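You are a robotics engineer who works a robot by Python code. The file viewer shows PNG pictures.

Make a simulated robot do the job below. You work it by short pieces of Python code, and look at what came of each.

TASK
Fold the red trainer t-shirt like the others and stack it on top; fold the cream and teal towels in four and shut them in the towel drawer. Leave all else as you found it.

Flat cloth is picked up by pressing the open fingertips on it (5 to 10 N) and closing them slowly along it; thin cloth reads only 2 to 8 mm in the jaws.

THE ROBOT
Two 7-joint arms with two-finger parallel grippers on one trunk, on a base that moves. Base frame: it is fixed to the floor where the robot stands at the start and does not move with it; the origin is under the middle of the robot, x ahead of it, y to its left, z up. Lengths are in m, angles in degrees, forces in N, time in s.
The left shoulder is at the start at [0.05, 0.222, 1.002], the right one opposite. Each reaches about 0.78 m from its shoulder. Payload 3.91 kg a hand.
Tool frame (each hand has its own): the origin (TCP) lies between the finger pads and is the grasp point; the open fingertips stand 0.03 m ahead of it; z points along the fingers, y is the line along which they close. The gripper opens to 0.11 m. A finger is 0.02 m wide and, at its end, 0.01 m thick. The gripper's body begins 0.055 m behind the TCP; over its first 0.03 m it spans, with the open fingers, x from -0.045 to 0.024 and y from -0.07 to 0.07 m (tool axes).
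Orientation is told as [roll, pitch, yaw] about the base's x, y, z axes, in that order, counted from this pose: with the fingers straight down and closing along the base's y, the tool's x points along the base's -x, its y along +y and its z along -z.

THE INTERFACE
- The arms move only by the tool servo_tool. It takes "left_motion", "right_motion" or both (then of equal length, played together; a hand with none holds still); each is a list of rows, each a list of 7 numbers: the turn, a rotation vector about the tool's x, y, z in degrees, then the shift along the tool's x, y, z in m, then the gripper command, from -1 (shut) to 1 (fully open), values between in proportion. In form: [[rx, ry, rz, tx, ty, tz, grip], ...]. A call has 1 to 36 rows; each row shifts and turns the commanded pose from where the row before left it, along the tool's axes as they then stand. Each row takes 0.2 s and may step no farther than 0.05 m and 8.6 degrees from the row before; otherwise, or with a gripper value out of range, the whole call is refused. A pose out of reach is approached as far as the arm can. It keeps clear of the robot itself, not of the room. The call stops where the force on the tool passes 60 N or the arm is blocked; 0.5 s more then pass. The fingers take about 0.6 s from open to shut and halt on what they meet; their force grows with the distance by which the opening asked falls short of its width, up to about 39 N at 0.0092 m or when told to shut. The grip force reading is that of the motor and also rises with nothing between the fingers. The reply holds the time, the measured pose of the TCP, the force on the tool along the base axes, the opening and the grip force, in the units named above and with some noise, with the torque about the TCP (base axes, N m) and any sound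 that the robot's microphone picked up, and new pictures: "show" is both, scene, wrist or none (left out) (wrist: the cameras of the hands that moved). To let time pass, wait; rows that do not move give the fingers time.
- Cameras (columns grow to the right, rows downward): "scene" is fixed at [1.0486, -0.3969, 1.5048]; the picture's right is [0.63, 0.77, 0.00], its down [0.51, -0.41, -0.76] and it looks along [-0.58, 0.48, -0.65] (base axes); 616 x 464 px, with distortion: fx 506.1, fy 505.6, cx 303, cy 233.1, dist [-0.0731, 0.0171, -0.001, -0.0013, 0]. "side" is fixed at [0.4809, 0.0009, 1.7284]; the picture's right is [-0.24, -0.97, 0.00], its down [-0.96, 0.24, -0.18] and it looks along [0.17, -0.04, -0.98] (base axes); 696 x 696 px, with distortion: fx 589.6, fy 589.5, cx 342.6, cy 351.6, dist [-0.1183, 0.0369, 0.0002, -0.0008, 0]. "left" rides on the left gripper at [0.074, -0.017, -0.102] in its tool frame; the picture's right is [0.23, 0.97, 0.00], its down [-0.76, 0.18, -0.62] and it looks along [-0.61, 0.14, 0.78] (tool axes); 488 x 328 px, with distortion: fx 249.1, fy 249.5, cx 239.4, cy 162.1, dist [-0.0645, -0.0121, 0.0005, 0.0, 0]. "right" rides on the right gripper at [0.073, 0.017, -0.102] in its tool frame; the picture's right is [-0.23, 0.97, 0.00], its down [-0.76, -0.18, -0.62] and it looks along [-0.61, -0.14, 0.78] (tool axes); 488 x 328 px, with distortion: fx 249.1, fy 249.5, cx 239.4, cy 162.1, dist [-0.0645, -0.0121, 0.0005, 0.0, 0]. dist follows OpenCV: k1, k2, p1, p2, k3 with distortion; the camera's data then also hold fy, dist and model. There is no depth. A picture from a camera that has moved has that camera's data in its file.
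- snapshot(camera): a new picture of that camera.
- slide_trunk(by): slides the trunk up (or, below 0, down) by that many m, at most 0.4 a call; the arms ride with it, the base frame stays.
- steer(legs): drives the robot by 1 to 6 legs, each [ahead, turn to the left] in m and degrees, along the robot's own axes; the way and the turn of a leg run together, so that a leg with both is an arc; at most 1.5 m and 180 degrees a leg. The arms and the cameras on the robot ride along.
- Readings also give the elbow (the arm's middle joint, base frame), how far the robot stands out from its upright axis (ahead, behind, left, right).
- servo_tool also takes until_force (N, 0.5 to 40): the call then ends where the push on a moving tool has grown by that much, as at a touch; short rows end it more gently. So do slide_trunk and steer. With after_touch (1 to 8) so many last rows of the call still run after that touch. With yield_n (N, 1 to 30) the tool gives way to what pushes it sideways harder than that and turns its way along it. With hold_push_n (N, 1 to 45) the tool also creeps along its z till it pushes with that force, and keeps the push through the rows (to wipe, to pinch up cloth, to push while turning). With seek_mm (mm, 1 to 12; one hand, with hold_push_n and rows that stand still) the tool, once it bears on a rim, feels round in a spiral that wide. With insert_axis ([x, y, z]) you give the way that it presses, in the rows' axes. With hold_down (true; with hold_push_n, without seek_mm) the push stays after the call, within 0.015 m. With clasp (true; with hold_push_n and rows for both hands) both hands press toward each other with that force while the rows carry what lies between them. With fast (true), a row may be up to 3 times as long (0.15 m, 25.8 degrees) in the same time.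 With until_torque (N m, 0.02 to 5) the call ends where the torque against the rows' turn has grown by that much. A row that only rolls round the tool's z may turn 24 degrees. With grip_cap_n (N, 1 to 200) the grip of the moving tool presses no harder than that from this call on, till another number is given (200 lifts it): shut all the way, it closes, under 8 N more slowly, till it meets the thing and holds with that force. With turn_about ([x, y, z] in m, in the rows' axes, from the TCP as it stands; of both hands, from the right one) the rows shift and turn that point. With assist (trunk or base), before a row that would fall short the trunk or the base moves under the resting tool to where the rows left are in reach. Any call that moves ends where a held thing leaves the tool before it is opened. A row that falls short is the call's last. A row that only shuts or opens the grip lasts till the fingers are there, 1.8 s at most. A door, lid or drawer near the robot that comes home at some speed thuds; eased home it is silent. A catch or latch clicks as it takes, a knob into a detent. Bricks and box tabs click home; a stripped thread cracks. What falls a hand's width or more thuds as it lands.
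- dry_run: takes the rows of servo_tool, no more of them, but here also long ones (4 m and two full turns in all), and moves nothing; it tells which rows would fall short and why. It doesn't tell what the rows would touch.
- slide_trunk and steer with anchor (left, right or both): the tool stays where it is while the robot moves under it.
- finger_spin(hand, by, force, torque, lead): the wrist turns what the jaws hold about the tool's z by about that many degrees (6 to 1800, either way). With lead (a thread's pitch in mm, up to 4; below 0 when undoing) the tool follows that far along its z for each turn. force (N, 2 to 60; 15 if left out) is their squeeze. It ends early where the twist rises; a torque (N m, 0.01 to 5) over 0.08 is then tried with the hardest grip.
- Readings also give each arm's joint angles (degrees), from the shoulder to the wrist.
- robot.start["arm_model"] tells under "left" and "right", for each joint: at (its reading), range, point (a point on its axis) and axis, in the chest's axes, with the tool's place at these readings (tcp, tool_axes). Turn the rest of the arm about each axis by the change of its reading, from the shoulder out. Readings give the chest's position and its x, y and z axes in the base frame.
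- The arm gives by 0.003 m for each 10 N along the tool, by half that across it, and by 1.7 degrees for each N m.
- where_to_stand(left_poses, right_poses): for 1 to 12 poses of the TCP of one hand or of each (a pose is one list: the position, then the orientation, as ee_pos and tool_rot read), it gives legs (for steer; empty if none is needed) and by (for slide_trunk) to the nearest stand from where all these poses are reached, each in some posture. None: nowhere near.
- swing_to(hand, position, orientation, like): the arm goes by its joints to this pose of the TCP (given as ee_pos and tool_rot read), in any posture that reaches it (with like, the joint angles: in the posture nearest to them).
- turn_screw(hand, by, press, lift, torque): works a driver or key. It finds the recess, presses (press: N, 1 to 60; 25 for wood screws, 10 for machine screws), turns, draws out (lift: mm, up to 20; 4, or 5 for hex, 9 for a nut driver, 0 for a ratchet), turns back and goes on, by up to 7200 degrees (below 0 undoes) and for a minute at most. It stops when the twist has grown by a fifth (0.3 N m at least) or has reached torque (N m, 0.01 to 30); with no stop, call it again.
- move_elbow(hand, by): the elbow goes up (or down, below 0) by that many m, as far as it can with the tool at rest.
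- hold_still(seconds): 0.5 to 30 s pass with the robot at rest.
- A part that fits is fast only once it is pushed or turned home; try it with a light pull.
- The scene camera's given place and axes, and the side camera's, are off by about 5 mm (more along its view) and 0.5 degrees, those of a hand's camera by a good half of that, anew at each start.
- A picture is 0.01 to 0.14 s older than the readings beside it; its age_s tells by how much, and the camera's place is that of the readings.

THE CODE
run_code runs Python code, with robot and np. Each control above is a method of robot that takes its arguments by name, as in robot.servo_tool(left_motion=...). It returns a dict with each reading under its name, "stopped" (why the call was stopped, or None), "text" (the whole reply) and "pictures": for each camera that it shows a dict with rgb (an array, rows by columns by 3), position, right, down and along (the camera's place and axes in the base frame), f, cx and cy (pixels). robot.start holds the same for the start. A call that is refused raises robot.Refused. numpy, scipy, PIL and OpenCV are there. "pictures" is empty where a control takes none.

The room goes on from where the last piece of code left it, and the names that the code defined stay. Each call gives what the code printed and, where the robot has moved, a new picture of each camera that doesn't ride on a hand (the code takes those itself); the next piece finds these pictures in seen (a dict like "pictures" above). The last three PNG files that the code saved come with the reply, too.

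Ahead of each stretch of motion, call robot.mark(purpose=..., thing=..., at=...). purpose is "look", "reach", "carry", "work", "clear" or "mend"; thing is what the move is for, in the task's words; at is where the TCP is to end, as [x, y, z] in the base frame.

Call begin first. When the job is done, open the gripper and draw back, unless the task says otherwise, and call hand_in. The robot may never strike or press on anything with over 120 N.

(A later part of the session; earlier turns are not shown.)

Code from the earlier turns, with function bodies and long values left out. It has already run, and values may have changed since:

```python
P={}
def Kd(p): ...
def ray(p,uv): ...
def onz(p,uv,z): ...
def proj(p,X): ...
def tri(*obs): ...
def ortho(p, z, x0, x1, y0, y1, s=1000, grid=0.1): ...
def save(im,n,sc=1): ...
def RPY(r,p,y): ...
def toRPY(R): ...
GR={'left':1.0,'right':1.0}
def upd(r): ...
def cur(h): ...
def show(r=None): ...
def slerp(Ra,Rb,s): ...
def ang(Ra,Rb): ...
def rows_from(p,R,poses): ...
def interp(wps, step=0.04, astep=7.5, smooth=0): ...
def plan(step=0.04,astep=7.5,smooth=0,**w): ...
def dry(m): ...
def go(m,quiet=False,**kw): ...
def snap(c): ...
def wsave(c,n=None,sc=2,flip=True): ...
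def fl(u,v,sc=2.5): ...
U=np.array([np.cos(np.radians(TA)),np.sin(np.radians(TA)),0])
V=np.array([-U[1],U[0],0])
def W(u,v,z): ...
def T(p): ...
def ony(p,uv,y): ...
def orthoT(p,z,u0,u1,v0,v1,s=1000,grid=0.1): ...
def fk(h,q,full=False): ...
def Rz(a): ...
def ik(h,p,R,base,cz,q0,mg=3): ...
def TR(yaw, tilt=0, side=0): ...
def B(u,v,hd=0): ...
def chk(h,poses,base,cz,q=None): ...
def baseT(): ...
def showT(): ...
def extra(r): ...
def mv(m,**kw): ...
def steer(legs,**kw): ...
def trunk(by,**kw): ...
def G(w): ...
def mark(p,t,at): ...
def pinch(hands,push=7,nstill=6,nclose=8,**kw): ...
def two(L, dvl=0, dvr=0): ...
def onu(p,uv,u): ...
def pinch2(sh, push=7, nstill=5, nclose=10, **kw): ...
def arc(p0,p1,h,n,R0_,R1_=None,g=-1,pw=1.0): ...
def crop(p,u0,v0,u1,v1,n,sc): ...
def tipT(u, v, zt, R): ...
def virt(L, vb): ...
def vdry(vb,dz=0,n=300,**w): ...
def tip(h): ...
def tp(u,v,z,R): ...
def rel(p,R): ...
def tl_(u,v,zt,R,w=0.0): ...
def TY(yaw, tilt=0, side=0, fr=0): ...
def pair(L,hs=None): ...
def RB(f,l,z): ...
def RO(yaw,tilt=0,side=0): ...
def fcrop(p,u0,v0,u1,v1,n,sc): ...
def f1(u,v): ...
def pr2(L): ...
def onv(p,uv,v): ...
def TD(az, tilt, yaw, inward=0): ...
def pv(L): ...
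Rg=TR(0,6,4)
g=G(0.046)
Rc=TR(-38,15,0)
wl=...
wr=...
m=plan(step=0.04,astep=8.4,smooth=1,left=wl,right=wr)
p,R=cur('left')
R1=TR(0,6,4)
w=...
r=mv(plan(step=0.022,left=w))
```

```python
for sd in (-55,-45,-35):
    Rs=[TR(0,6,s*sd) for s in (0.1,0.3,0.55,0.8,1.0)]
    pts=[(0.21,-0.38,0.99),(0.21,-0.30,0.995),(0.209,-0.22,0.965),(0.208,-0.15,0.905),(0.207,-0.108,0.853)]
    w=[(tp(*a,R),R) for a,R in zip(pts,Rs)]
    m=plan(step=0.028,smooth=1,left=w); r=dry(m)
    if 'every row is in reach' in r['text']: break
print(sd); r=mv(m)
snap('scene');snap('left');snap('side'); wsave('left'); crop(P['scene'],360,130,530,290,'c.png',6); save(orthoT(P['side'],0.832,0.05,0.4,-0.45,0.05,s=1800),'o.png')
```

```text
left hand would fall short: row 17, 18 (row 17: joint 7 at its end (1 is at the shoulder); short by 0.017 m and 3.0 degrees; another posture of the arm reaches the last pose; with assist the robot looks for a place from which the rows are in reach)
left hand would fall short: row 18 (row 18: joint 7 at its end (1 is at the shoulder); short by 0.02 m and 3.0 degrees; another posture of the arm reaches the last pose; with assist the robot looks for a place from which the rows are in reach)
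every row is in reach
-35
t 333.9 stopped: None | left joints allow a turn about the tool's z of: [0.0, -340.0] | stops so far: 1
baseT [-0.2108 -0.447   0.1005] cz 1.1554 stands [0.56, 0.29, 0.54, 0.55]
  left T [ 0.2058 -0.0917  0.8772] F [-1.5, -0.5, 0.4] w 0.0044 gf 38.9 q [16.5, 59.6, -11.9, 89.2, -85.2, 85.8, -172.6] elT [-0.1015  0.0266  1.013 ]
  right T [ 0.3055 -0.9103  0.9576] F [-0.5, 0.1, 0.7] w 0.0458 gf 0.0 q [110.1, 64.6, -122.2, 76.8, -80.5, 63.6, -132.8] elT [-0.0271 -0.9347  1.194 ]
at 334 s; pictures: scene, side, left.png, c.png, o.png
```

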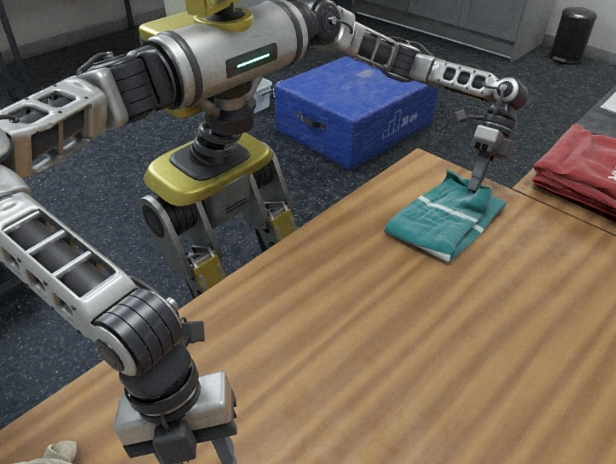

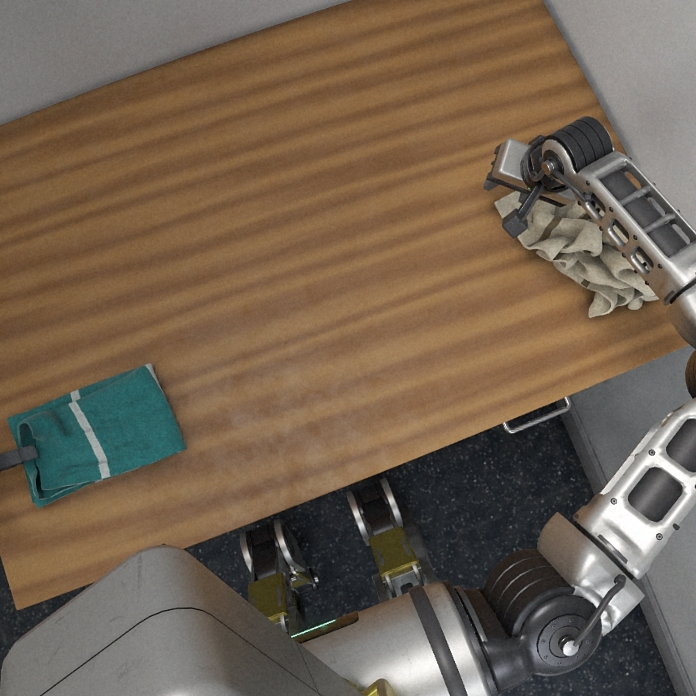

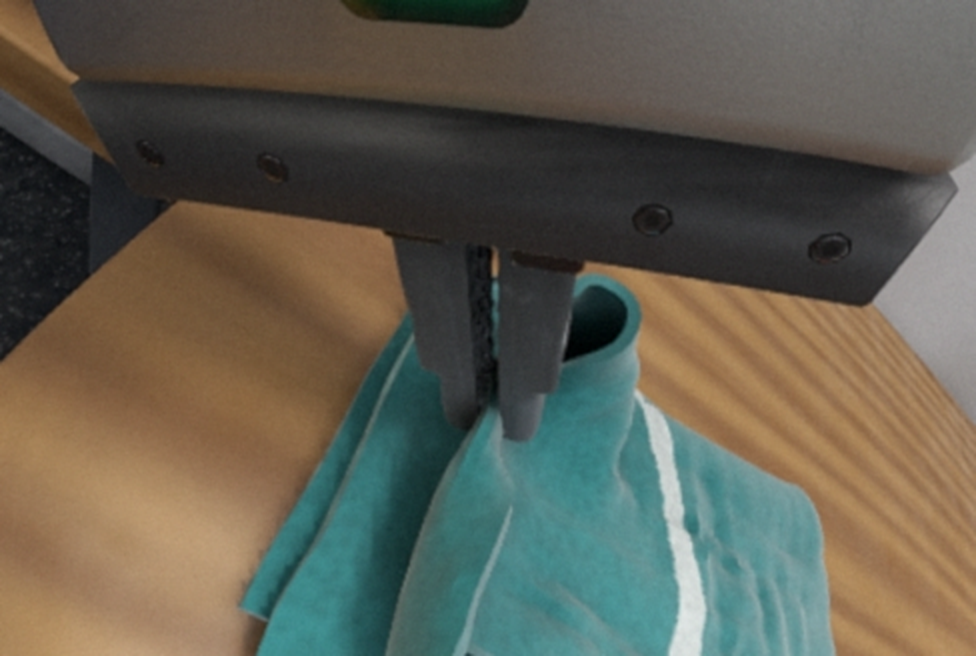

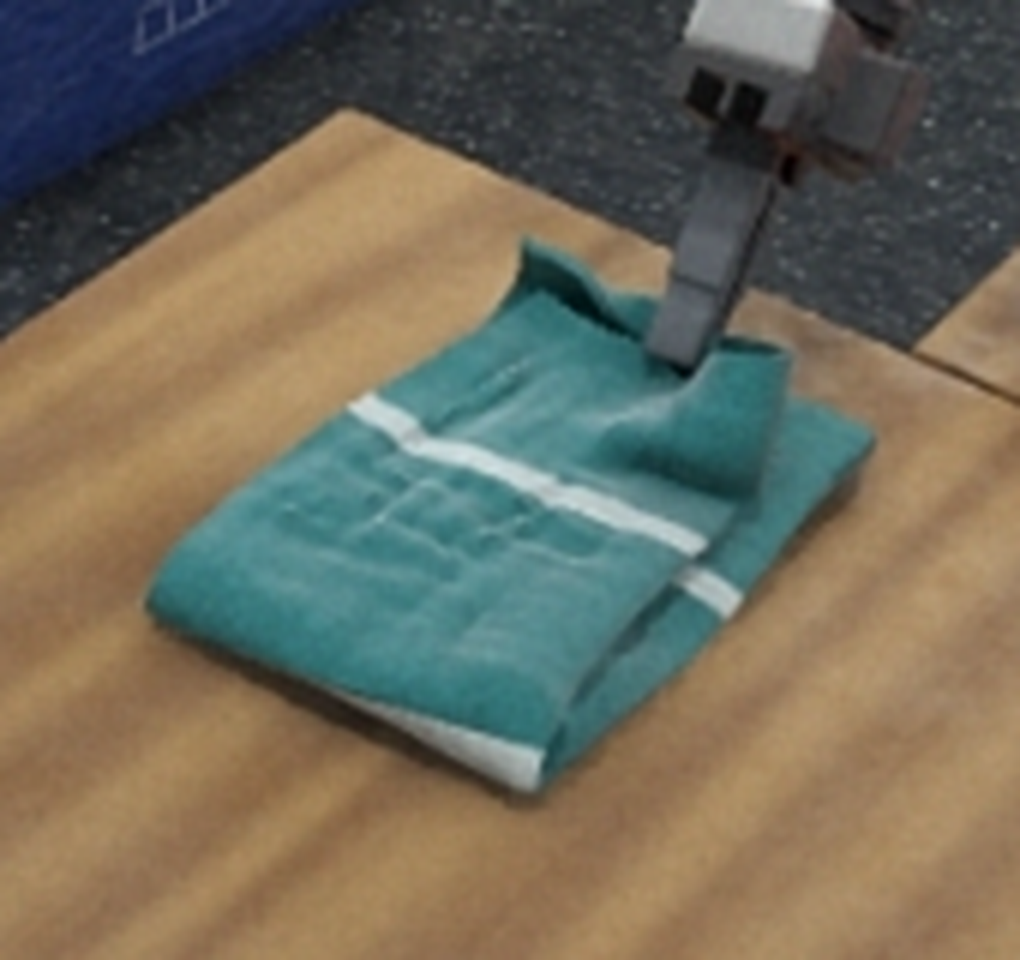

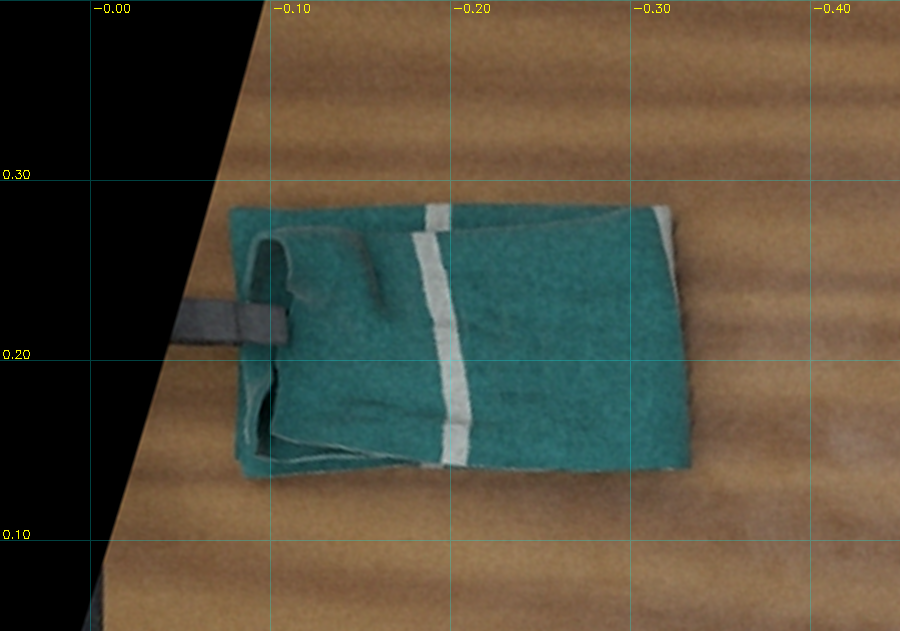

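```python
R=cur('left')[1]; g=G(0.022); R2=TR(8,6,-30)
w=[(tp(0.212,-0.103,0.848,R),R,-1),(tp(0.213,-0.10,0.852,R),R,g),(tp(0.213,-0.098,0.853,R),R,g),(tp(0.213,-0.07,0.856,R2),R2,g),(tp(0.21,-0.05,0.875,R2),R2,g),(tp(0.20,-0.05,0.93,R2),R2,g)]
m=plan(step=0.015,left=w); r=dry(m)
mark('clear','teal towel',w[-1][0]); r=mv(m)
snap('scene');snap('left');snap('side'); wsave('left'); crop(P['scene'],360,130,530,290,'c.png',6); save(orthoT(P['side'],0.832,0.05,0.4,-0.45,0.05,s=1800),'o.png')
```

```text
left hand would fall short: row 1 (row 1: joint 7 at its end (1 is at the shoulder); short by 0.006 m and 0.0 degrees; another posture of the arm reaches the last pose; with assist the robot looks for a place from which the rows are in reach)
t 335.0 stopped: None | left hand out of reach, approached as far as the arm can: row 1 (row 1: joint 7 at its end (1 is at the shoulder); short by 0.006 m and 0.0 degrees) | left joints allow a turn about the tool's z of: [0.0, -340.0] | stops so far: 1
baseT [-0.2108 -0.447   0.1005] cz 1.1549 stands [0.56, 0.29, 0.53, 0.55]
  left T [ 0.2059 -0.0901  0.8756] F [-1.0, -0.7, -1.0] w 0.0044 gf 39.1 q [15.2, 55.5, -6.6, 88.8, -89.4, 90.0, -172.8] elT [-0.0998  0.0163  0.996 ]
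  right T [ 0.3055 -0.9104  0.9576] F [-0.3, 0.5, 0.9] w 0.0458 gf 0.1 q [110.1, 64.6, -122.2, 76.8, -80.5, 63.6, -132.8] elT [-0.0271 -0.9347  1.194 ]
at 335 s; pictures: scene, side, left.png, c.png, o.png
```

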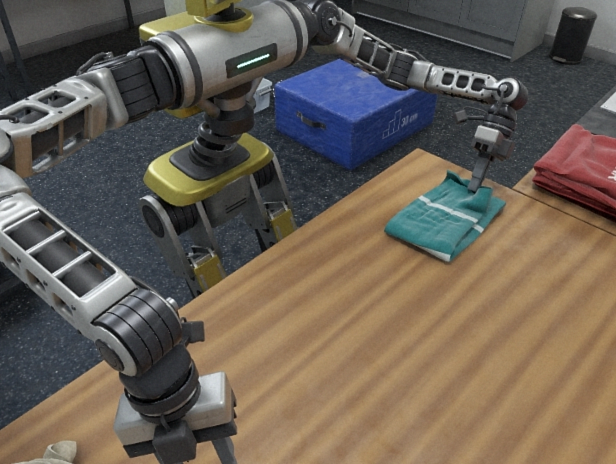

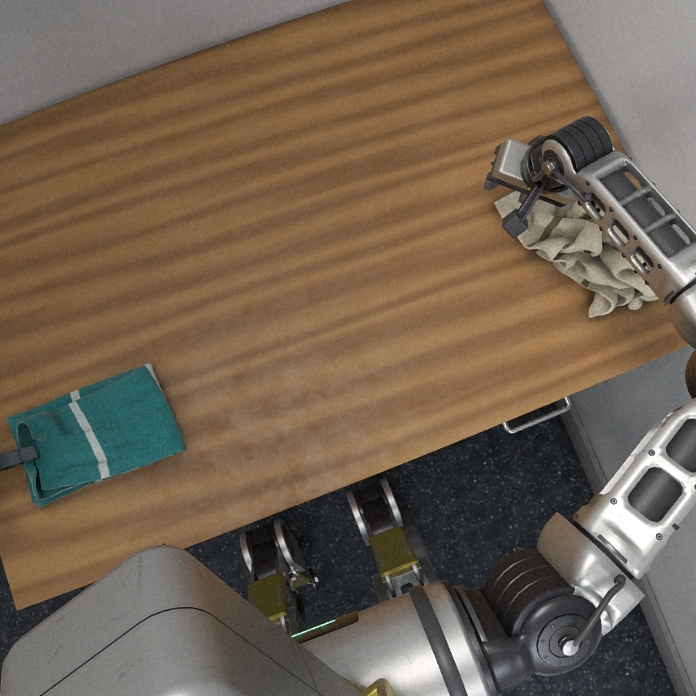

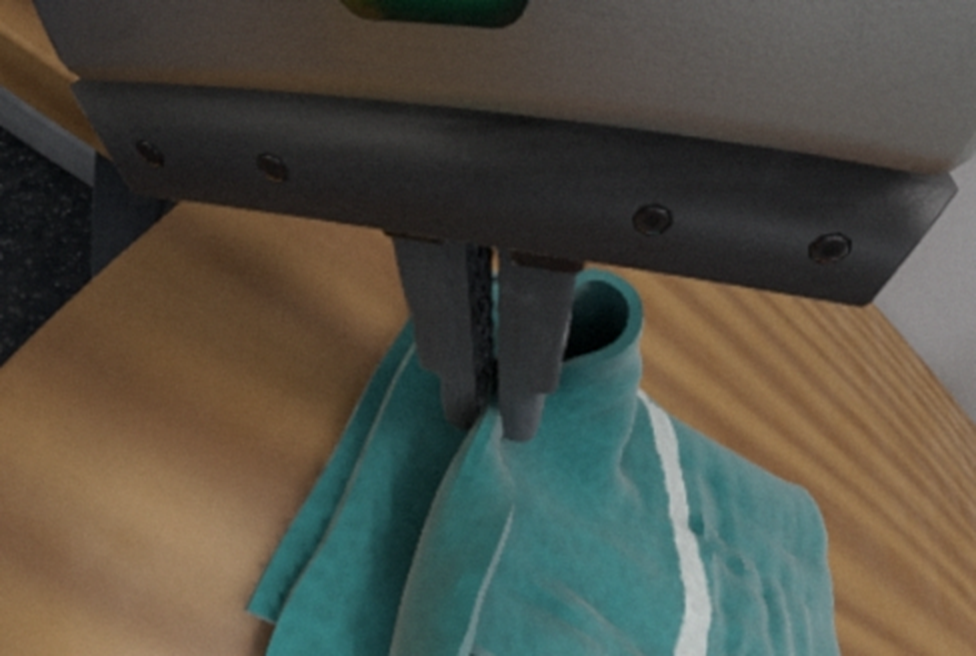

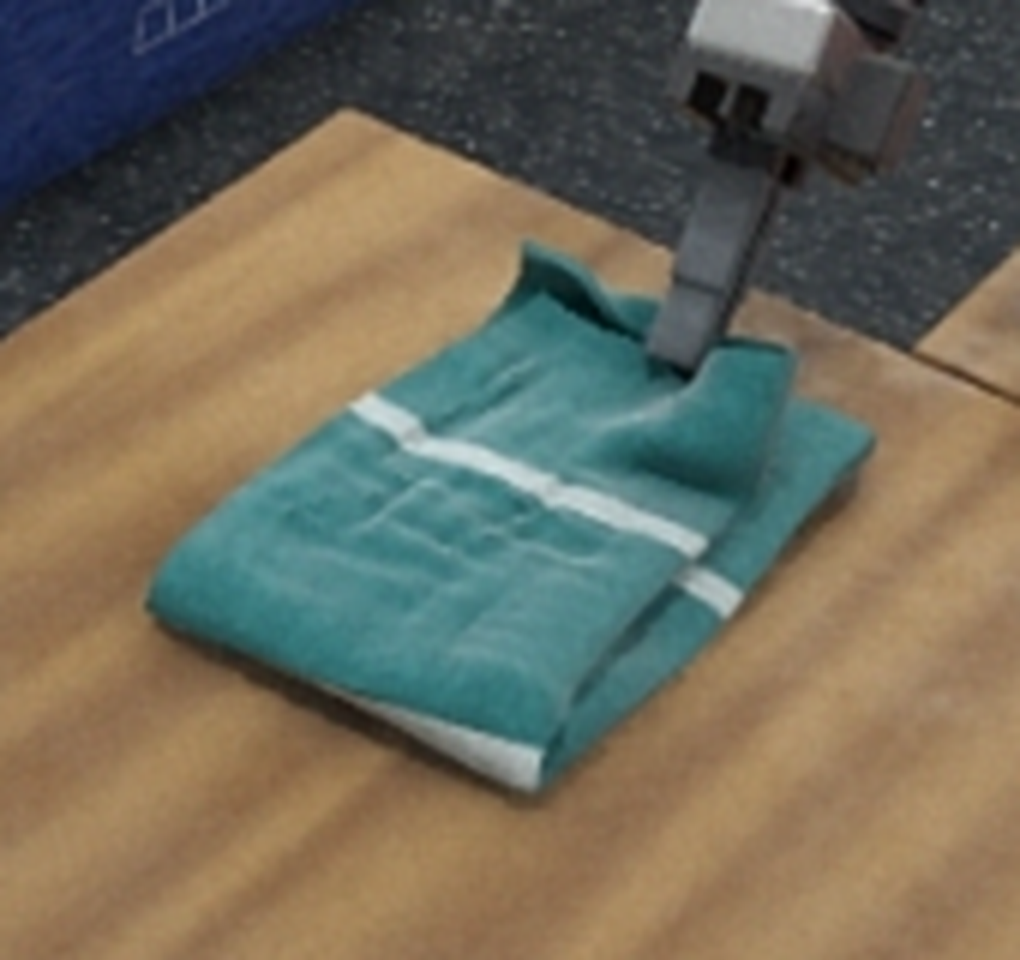

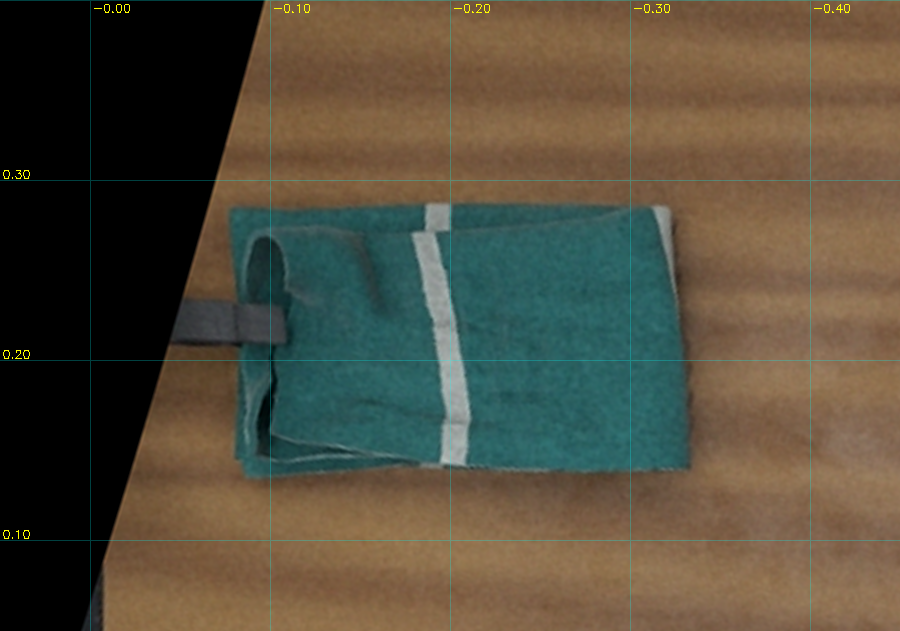

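```python
GR['left']=-1
R=TR(7,6,-34); g=G(0.022); R2=TR(14,6,-30)
w=[(tp(0.212,-0.103,0.848,R),R,-1),(tp(0.213,-0.10,0.852,R),R,g),(tp(0.213,-0.098,0.853,R),R,g),(tp(0.213,-0.07,0.856,R2),R2,g),(tp(0.21,-0.05,0.875,R2),R2,g),(tp(0.20,-0.05,0.93,R2),R2,g)]
m=plan(step=0.015,left=w); r=dry(m)
if 'every row is in reach' in r['text']:
    mark('clear','teal towel',w[-1][0]); r=mv(m)
    snap('scene');snap('left');snap('side'); wsave('left'); crop(P['scene'],360,130,530,290,'c.png',6); save(orthoT(P['side'],0.832,0.05,0.4,-0.45,0.05,s=1800),'o.png')
```

```text
every row is in reach
t 337.8 stopped: None | left joints allow a turn about the tool's z of: [10.0, -330.0] | stops so far: 1
baseT [-0.2108 -0.447   0.1005] cz 1.1544 stands [0.56, 0.29, 0.56, 0.55]
  left T [ 0.1959 -0.0353  0.9562] F [-1.1, 1.1, -0.1] w 0.0224 gf 0.1 q [20.0, 64.9, -2.3, 88.9, -85.0, 99.0, -157.2] elT [-0.1018  0.0407  1.042 ]
  right T [ 0.3055 -0.9103  0.9577] F [-0.2, 0.4, 0.8] w 0.0458 gf 0.0 q [110.2, 64.6, -122.2, 76.8, -80.5, 63.7, -132.8] elT [-0.0271 -0.9347  1.194 ]
at 338 s; pictures: scene, side, left.png, c.png, o.png
```

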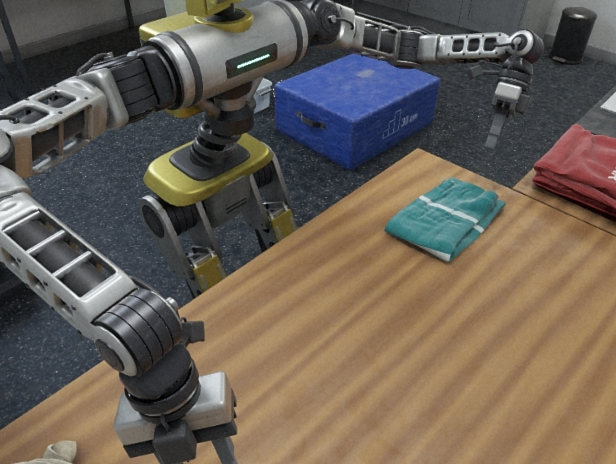

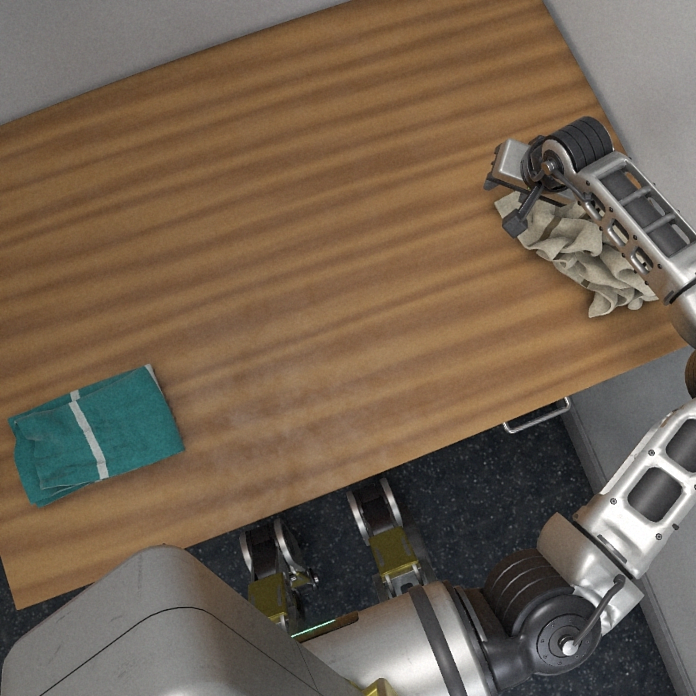

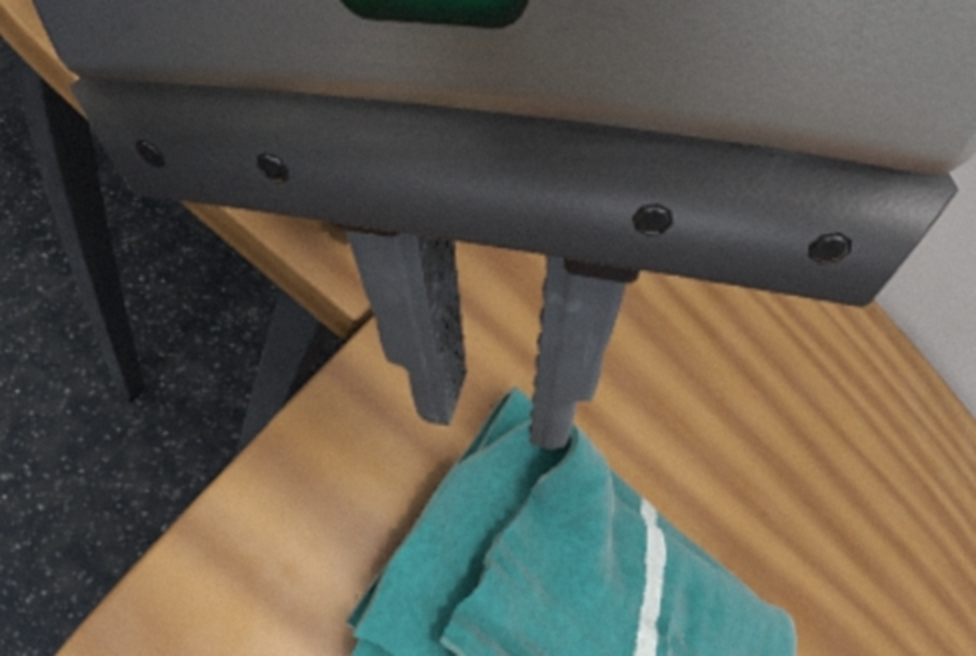

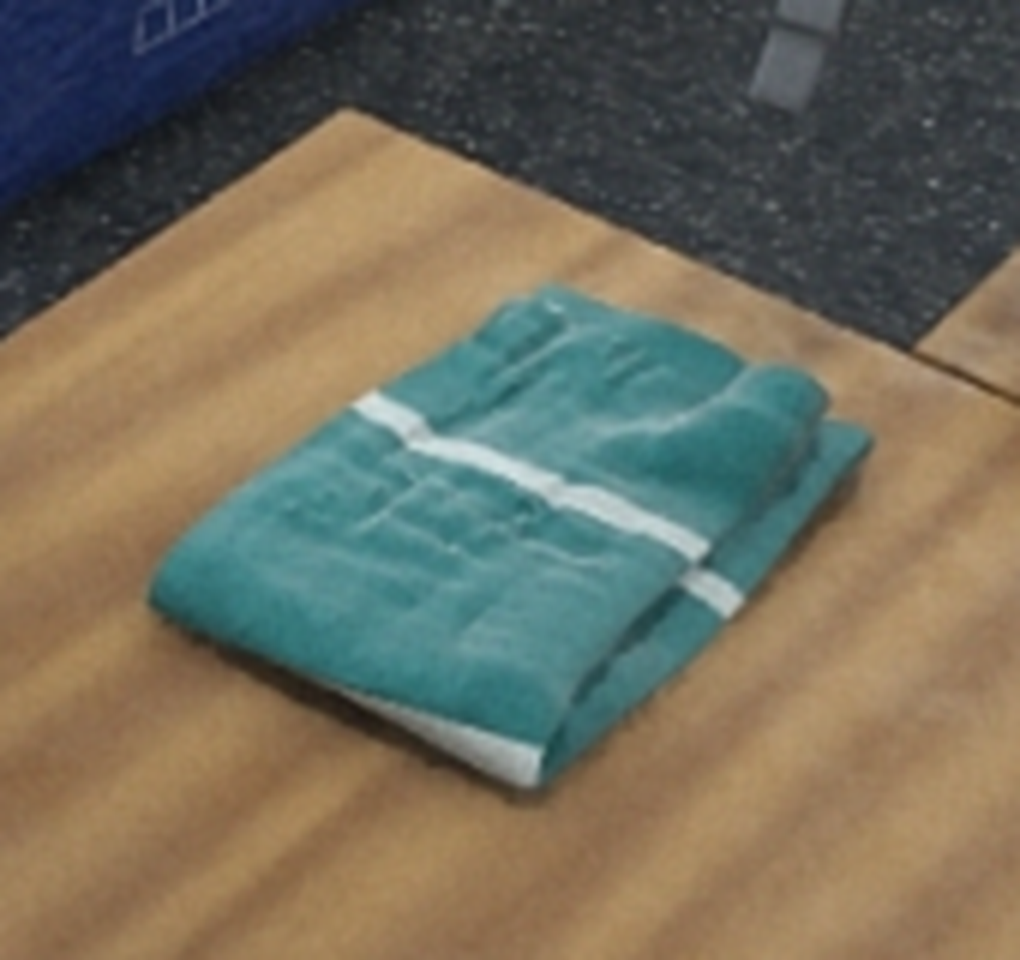

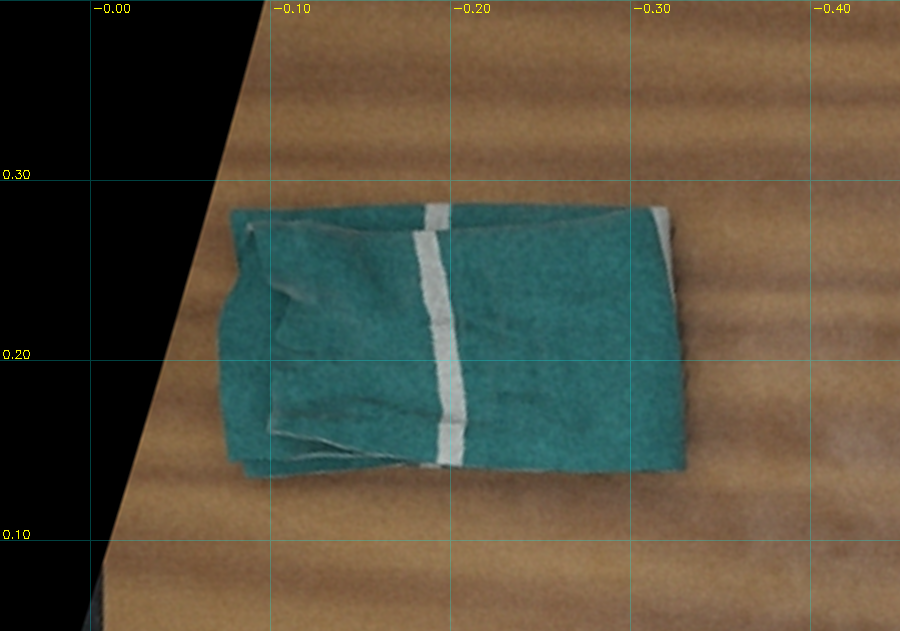

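```python
snap('right')
for uv in [(532,500),(640,552),(738,580),(575,422)]: print(T(onz(P['right'],fl(*uv,2),0.826)))
X,e=tri((P['right'],fl(532,500,2)),(P['side'],(495,203))); print(T(X),e)
fcrop(P['right'],230,150,420,310,'c.png',5)
Rg=TR(8,12,4)
Rh=TR(-90,25,55)
w=[(tp(0.325,-0.942,0.87,Rg),Rg),(tp(0.325,-0.942,0.824,Rg),Rg),(tp(0.32,-0.93,0.95,TR(-5,15,8)),TR(-5,15,8)),(tp(0.30,-0.80,1.2,TR(-45,20,30)),TR(-45,20,30)),(tp(0.24,-0.56,1.45,Rh),Rh)]
m=plan(step=0.1,astep=20,right=w); print(len(m['right_motion'])); r=dry(m)
```

```text
[ 0.3322 -0.9274  0.826 ]
[ 0.2781 -0.9332  0.826 ]
[ 0.2402 -0.9441  0.826 ]
[ 0.3399 -0.9764  0.826 ]
[ 0.3392 -0.9342  0.816 ] [0.0037, 0.0037]
13
right hand would fall short: row 3, 4, 5, 6 (row 3: joint 7 at its end (1 is at the shoulder); short by 0.022 m and 15.0 degrees; another posture of the arm reaches the last pose; with assist the robot looks for a place from which the rows are in reach)
at 338 s; pictures: scene, side, c.png
```

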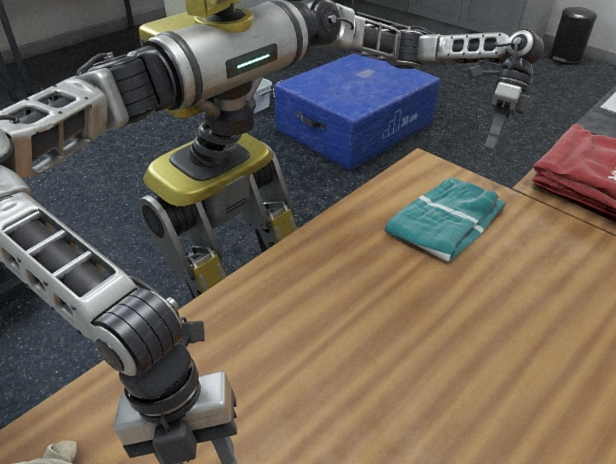

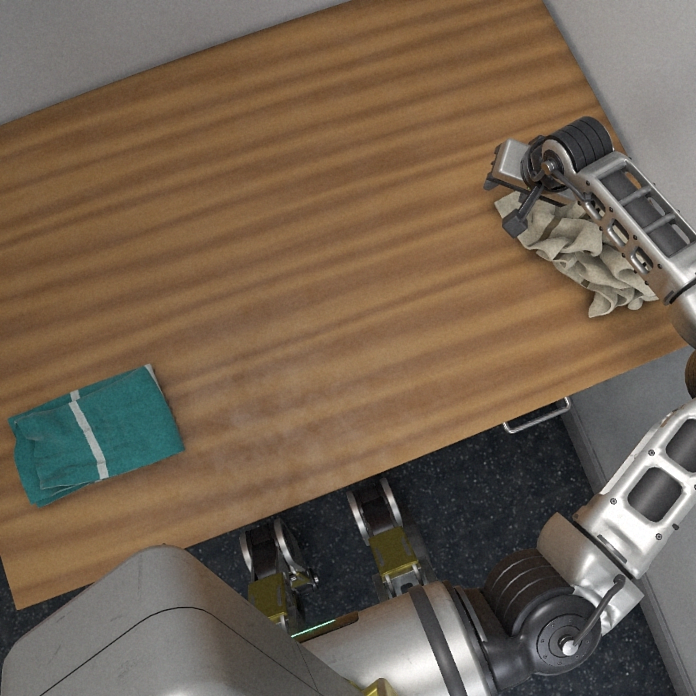

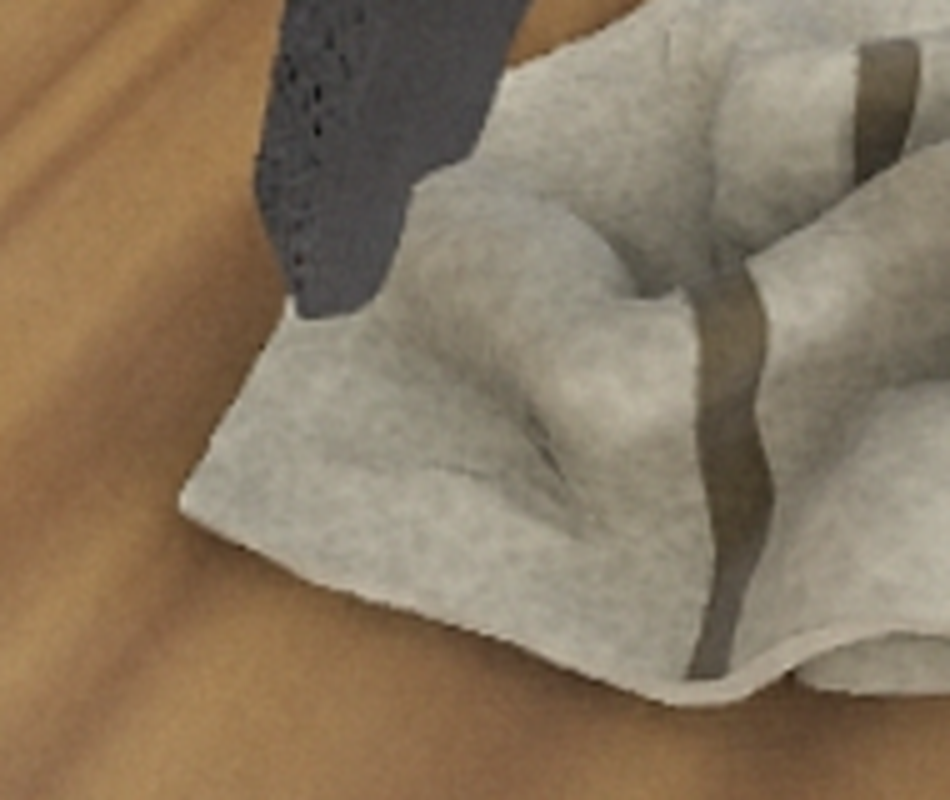

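```python
for tl,yw in ((8,-15),(12,-15),(12,-22),(16,-22)):
    sd=-2.5-tl*np.sin(np.radians(-yw))
    Rg=TR(yw,tl,sd)
    w=[(tp(0.317,-0.935,0.875,Rg),Rg),(tp(0.317,-0.938,0.833,Rg),Rg)]
    m=plan(step=0.025,right=w); r=robot.dry_run(**plan(step=0.05,right=w+[(tp(0.312,-0.96,0.82,Rg),Rg)])); print(tl,yw,Rg[:,1],r['text'][:100])
    if 'every row is in reach' in r['text']: break
mark('reach','cream towel',w[-1][0]); r=mv(m)
y=Rg[:,1].copy(); y[2]=0; y/=np.linalg.norm(y); print(y@U,y@V)
snap('right'); wsave('right','a.png')
r=pinch2({'right':-0.020*y},push=7)
snap('right'); wsave('right')
```

```text
8 -15 [ 0.1367  0.9898 -0.0411] every row is in reach
t 339.4 stopped: None | right joints allow a turn about the tool's z of: [330.0, -10.0] | stops so far: 1
baseT [-0.2108 -0.447   0.1005] cz 1.1544 stands [0.57, 0.29, 0.56, 0.54]
  left T [ 0.1958 -0.0354  0.9558] F [-1.8, -1.3, -1.3] w 0.0224 gf 0.0 q [20.0, 64.8, -2.3, 88.9, -85.0, 99.0, -157.2] elT [-0.1018  0.0407  1.042 ]
  right T [ 0.3129 -0.9354  0.8628] F [-0.2, 1.0, 0.5] w 0.0458 gf 0.1 q [94.4, 55.1, -121.8, 60.8, -78.8, 59.4, -161.2] elT [ 0.0196 -0.9071  1.158 ]
0.25651661625311906 0.9665398210037961
t 342.9 stopped: None | right joints allow a turn about the tool's z of: [340.0, 0.0] | stops so far: 1
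baseT [-0.2108 -0.447   0.1005] cz 1.1544 stands [0.56, 0.29, 0.56, 0.56]
  left T [ 0.1955 -0.0348  0.9556] F [-1.8, -1.4, -1.3] w 0.0224 gf 0.2 q [20.0, 64.8, -2.3, 88.9, -85.0, 99.0, -157.2] elT [-0.1018  0.0407  1.042 ]
  right T [ 0.3109 -0.9547  0.8542] F [0.9, 4.2, 6.9] w 0.0055 gf 6.5 q [91.6, 55.3, -120.4, 56.4, -76.9, 58.5, -165.7] elT [ 0.0195 -0.9081  1.149 ]
at 343 s; pictures: scene, side, a.png, right.png
```

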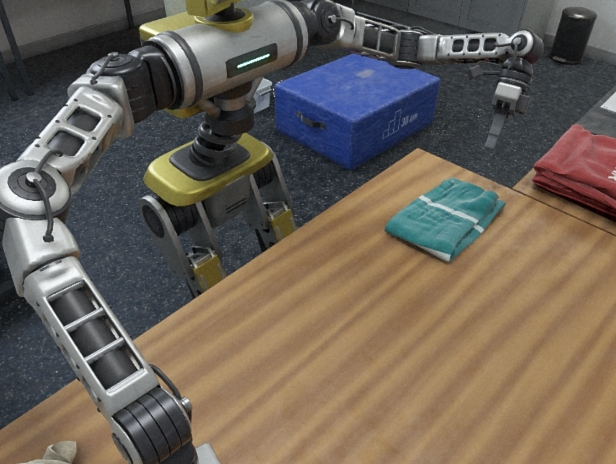

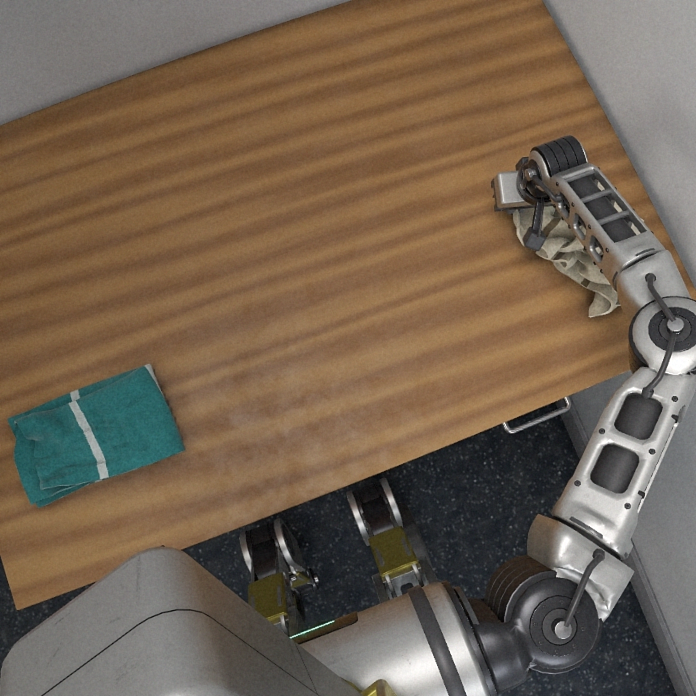

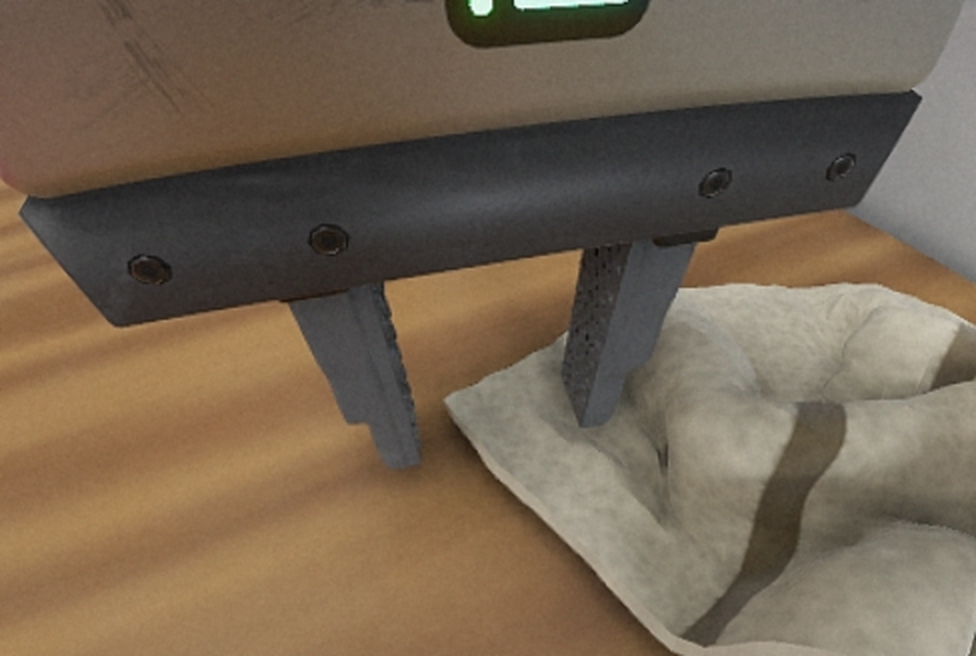

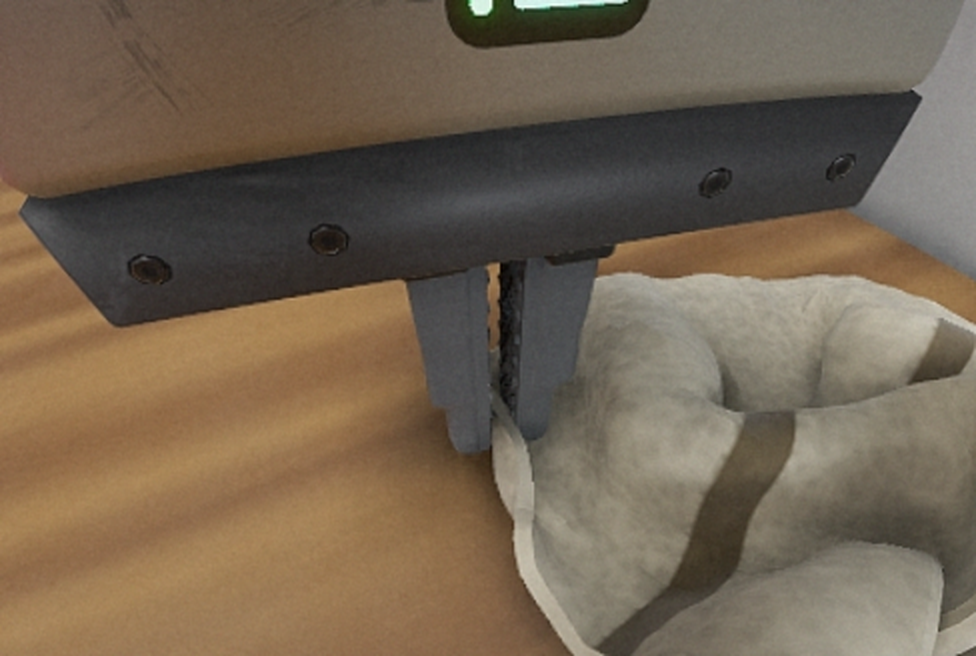

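```python
p,R=cur('right')
R1=TR(-25,13,6)
w=[(p+[0,0,0.002],R,-1),(p+[0,0,0.006],R,-1),(p+[0,0,0.03],R,-1),(tp(0.305,-0.94,0.95,R1),R1,-1)]
mark('carry','cream towel',tp(0.24,-0.56,1.45,TR(-90,25,55)))
r=mv(plan(step=0.02,right=w))
snap('right'); wsave('right')
```

```text
t 345.1 stopped: None | right joints allow a turn about the tool's z of: [330.0, -10.0] | stops so far: 1
baseT [-0.2108 -0.447   0.1005] cz 1.1544 stands [0.54, 0.29, 0.56, 0.56]
  left T [ 0.1958 -0.0354  0.9559] F [-1.1, -1.3, 0.0] w 0.0224 gf 0.1 q [20.0, 64.8, -2.3, 88.9, -85.0, 99.0, -157.2] elT [-0.1018  0.0407  1.042 ]
  right T [ 0.2967 -0.9445  0.9752] F [0.3, 0.3, -0.4] w 0.0029 gf 39.1 q [106.1, 66.2, -113.7, 66.8, -74.3, 72.0, -156.8] elT [-0.0304 -0.9373  1.185 ]
at 345 s; pictures: scene, side, right.png
```

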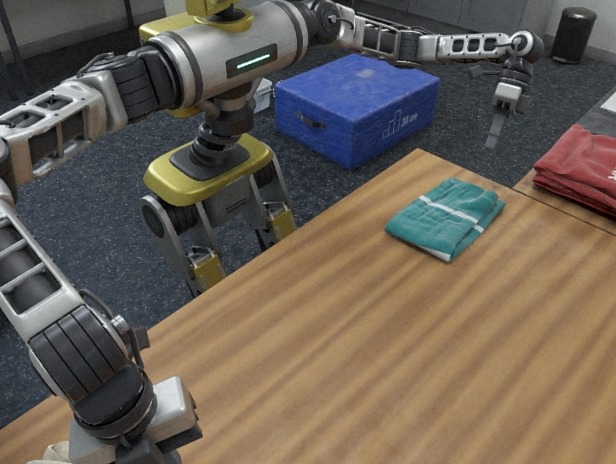

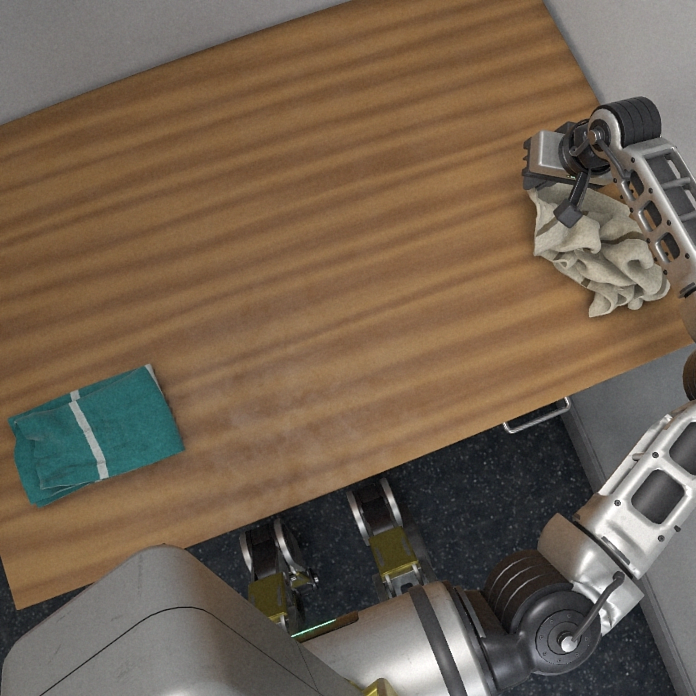

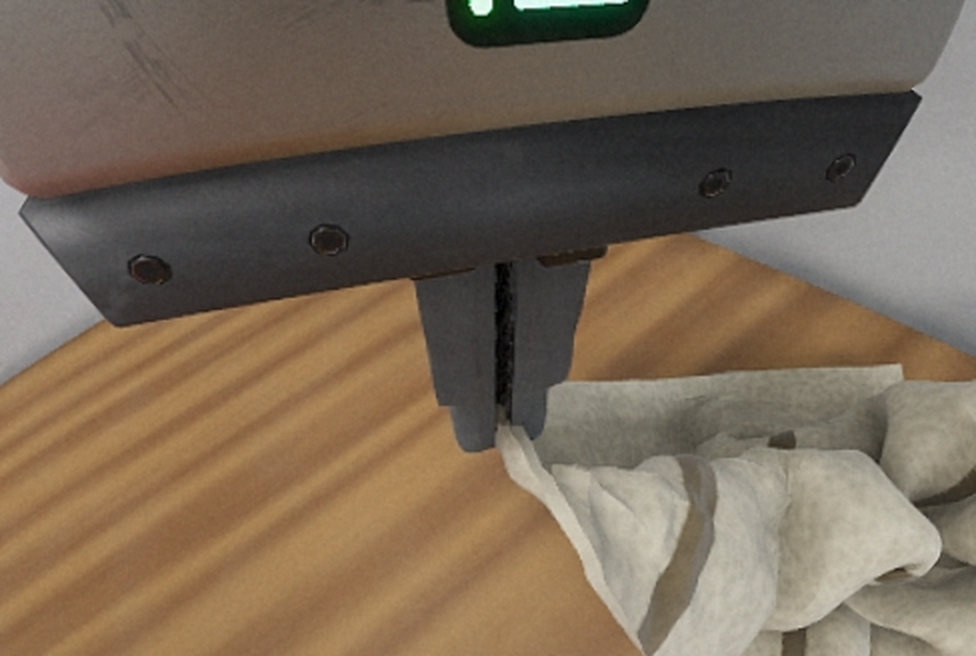

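```python
Rh=TR(-90,25,55); Ra=TR(-42,18,15); Rb=TR(-62,22,32); Rc=TR(-78,24,46)
wr=[(tp(0.29,-0.91,1.13,Ra),Ra),(tp(0.27,-0.83,1.30,Rb),Rb),(tp(0.25,-0.70,1.41,Rc),Rc),(tp(0.24,-0.56,1.45,Rh),Rh)]
Rl0=cur('left')[1]; RL=TR(90,0,-78); g=G(0.05)
pl0=cur('left')[0]; pl1=W(0.25,-0.23,1.02)
wl=[(pl0+(pl1-pl0)*s+[0,0,0.02*np.sin(np.pi*s)],slerp(Rl0,RL,s),g) for s in (0.25,0.5,0.75,1)]
m=plan(step=0.03,astep=7,smooth=2,left=wl,right=wr); print(len(m['left_motion'])); r=dry(m)
if 'every row is in reach' in r['text']:
    mark('carry','cream towel',wr[-1][0]); r=mv(m); upd(robot.hold_still(seconds=1.5))
    snap('scene');snap('left');snap('side');snap('right'); save(P['scene']['rgb'],'scene.png',2); wsave('left',flip=False); wsave('right')
```

```text
25
every row is in reach
t 350.9 stopped: None | left joints allow a turn about the tool's z of: [110.0, -270.0] | right joints allow a turn about the tool's z of: [230.0, -150.0] | stops so far: 1
baseT [-0.2108 -0.447   0.1005] cz 1.1543 stands [0.52, 0.29, 0.51, 0.45]
  left T [ 0.2511 -0.2305  1.0194] F [-0.9, -0.6, -0.8] w 0.0503 gf 0.0 q [36.5, 48.8, -23.8, 83.2, -49.5, 83.2, -74.2] elT [-0.0294 -0.0095  1.003 ]
  right T [ 0.2252 -0.5828  1.4653] F [-0.7, -0.4, -0.7] w 0.0029 gf 38.9 q [147.2, 37.3, -97.9, 64.9, -35.6, 76.3, -33.6] elT [-0.0272 -0.8369  1.362 ]
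at 353 s; pictures: scene, side, scene.png, left.png, right.png
```

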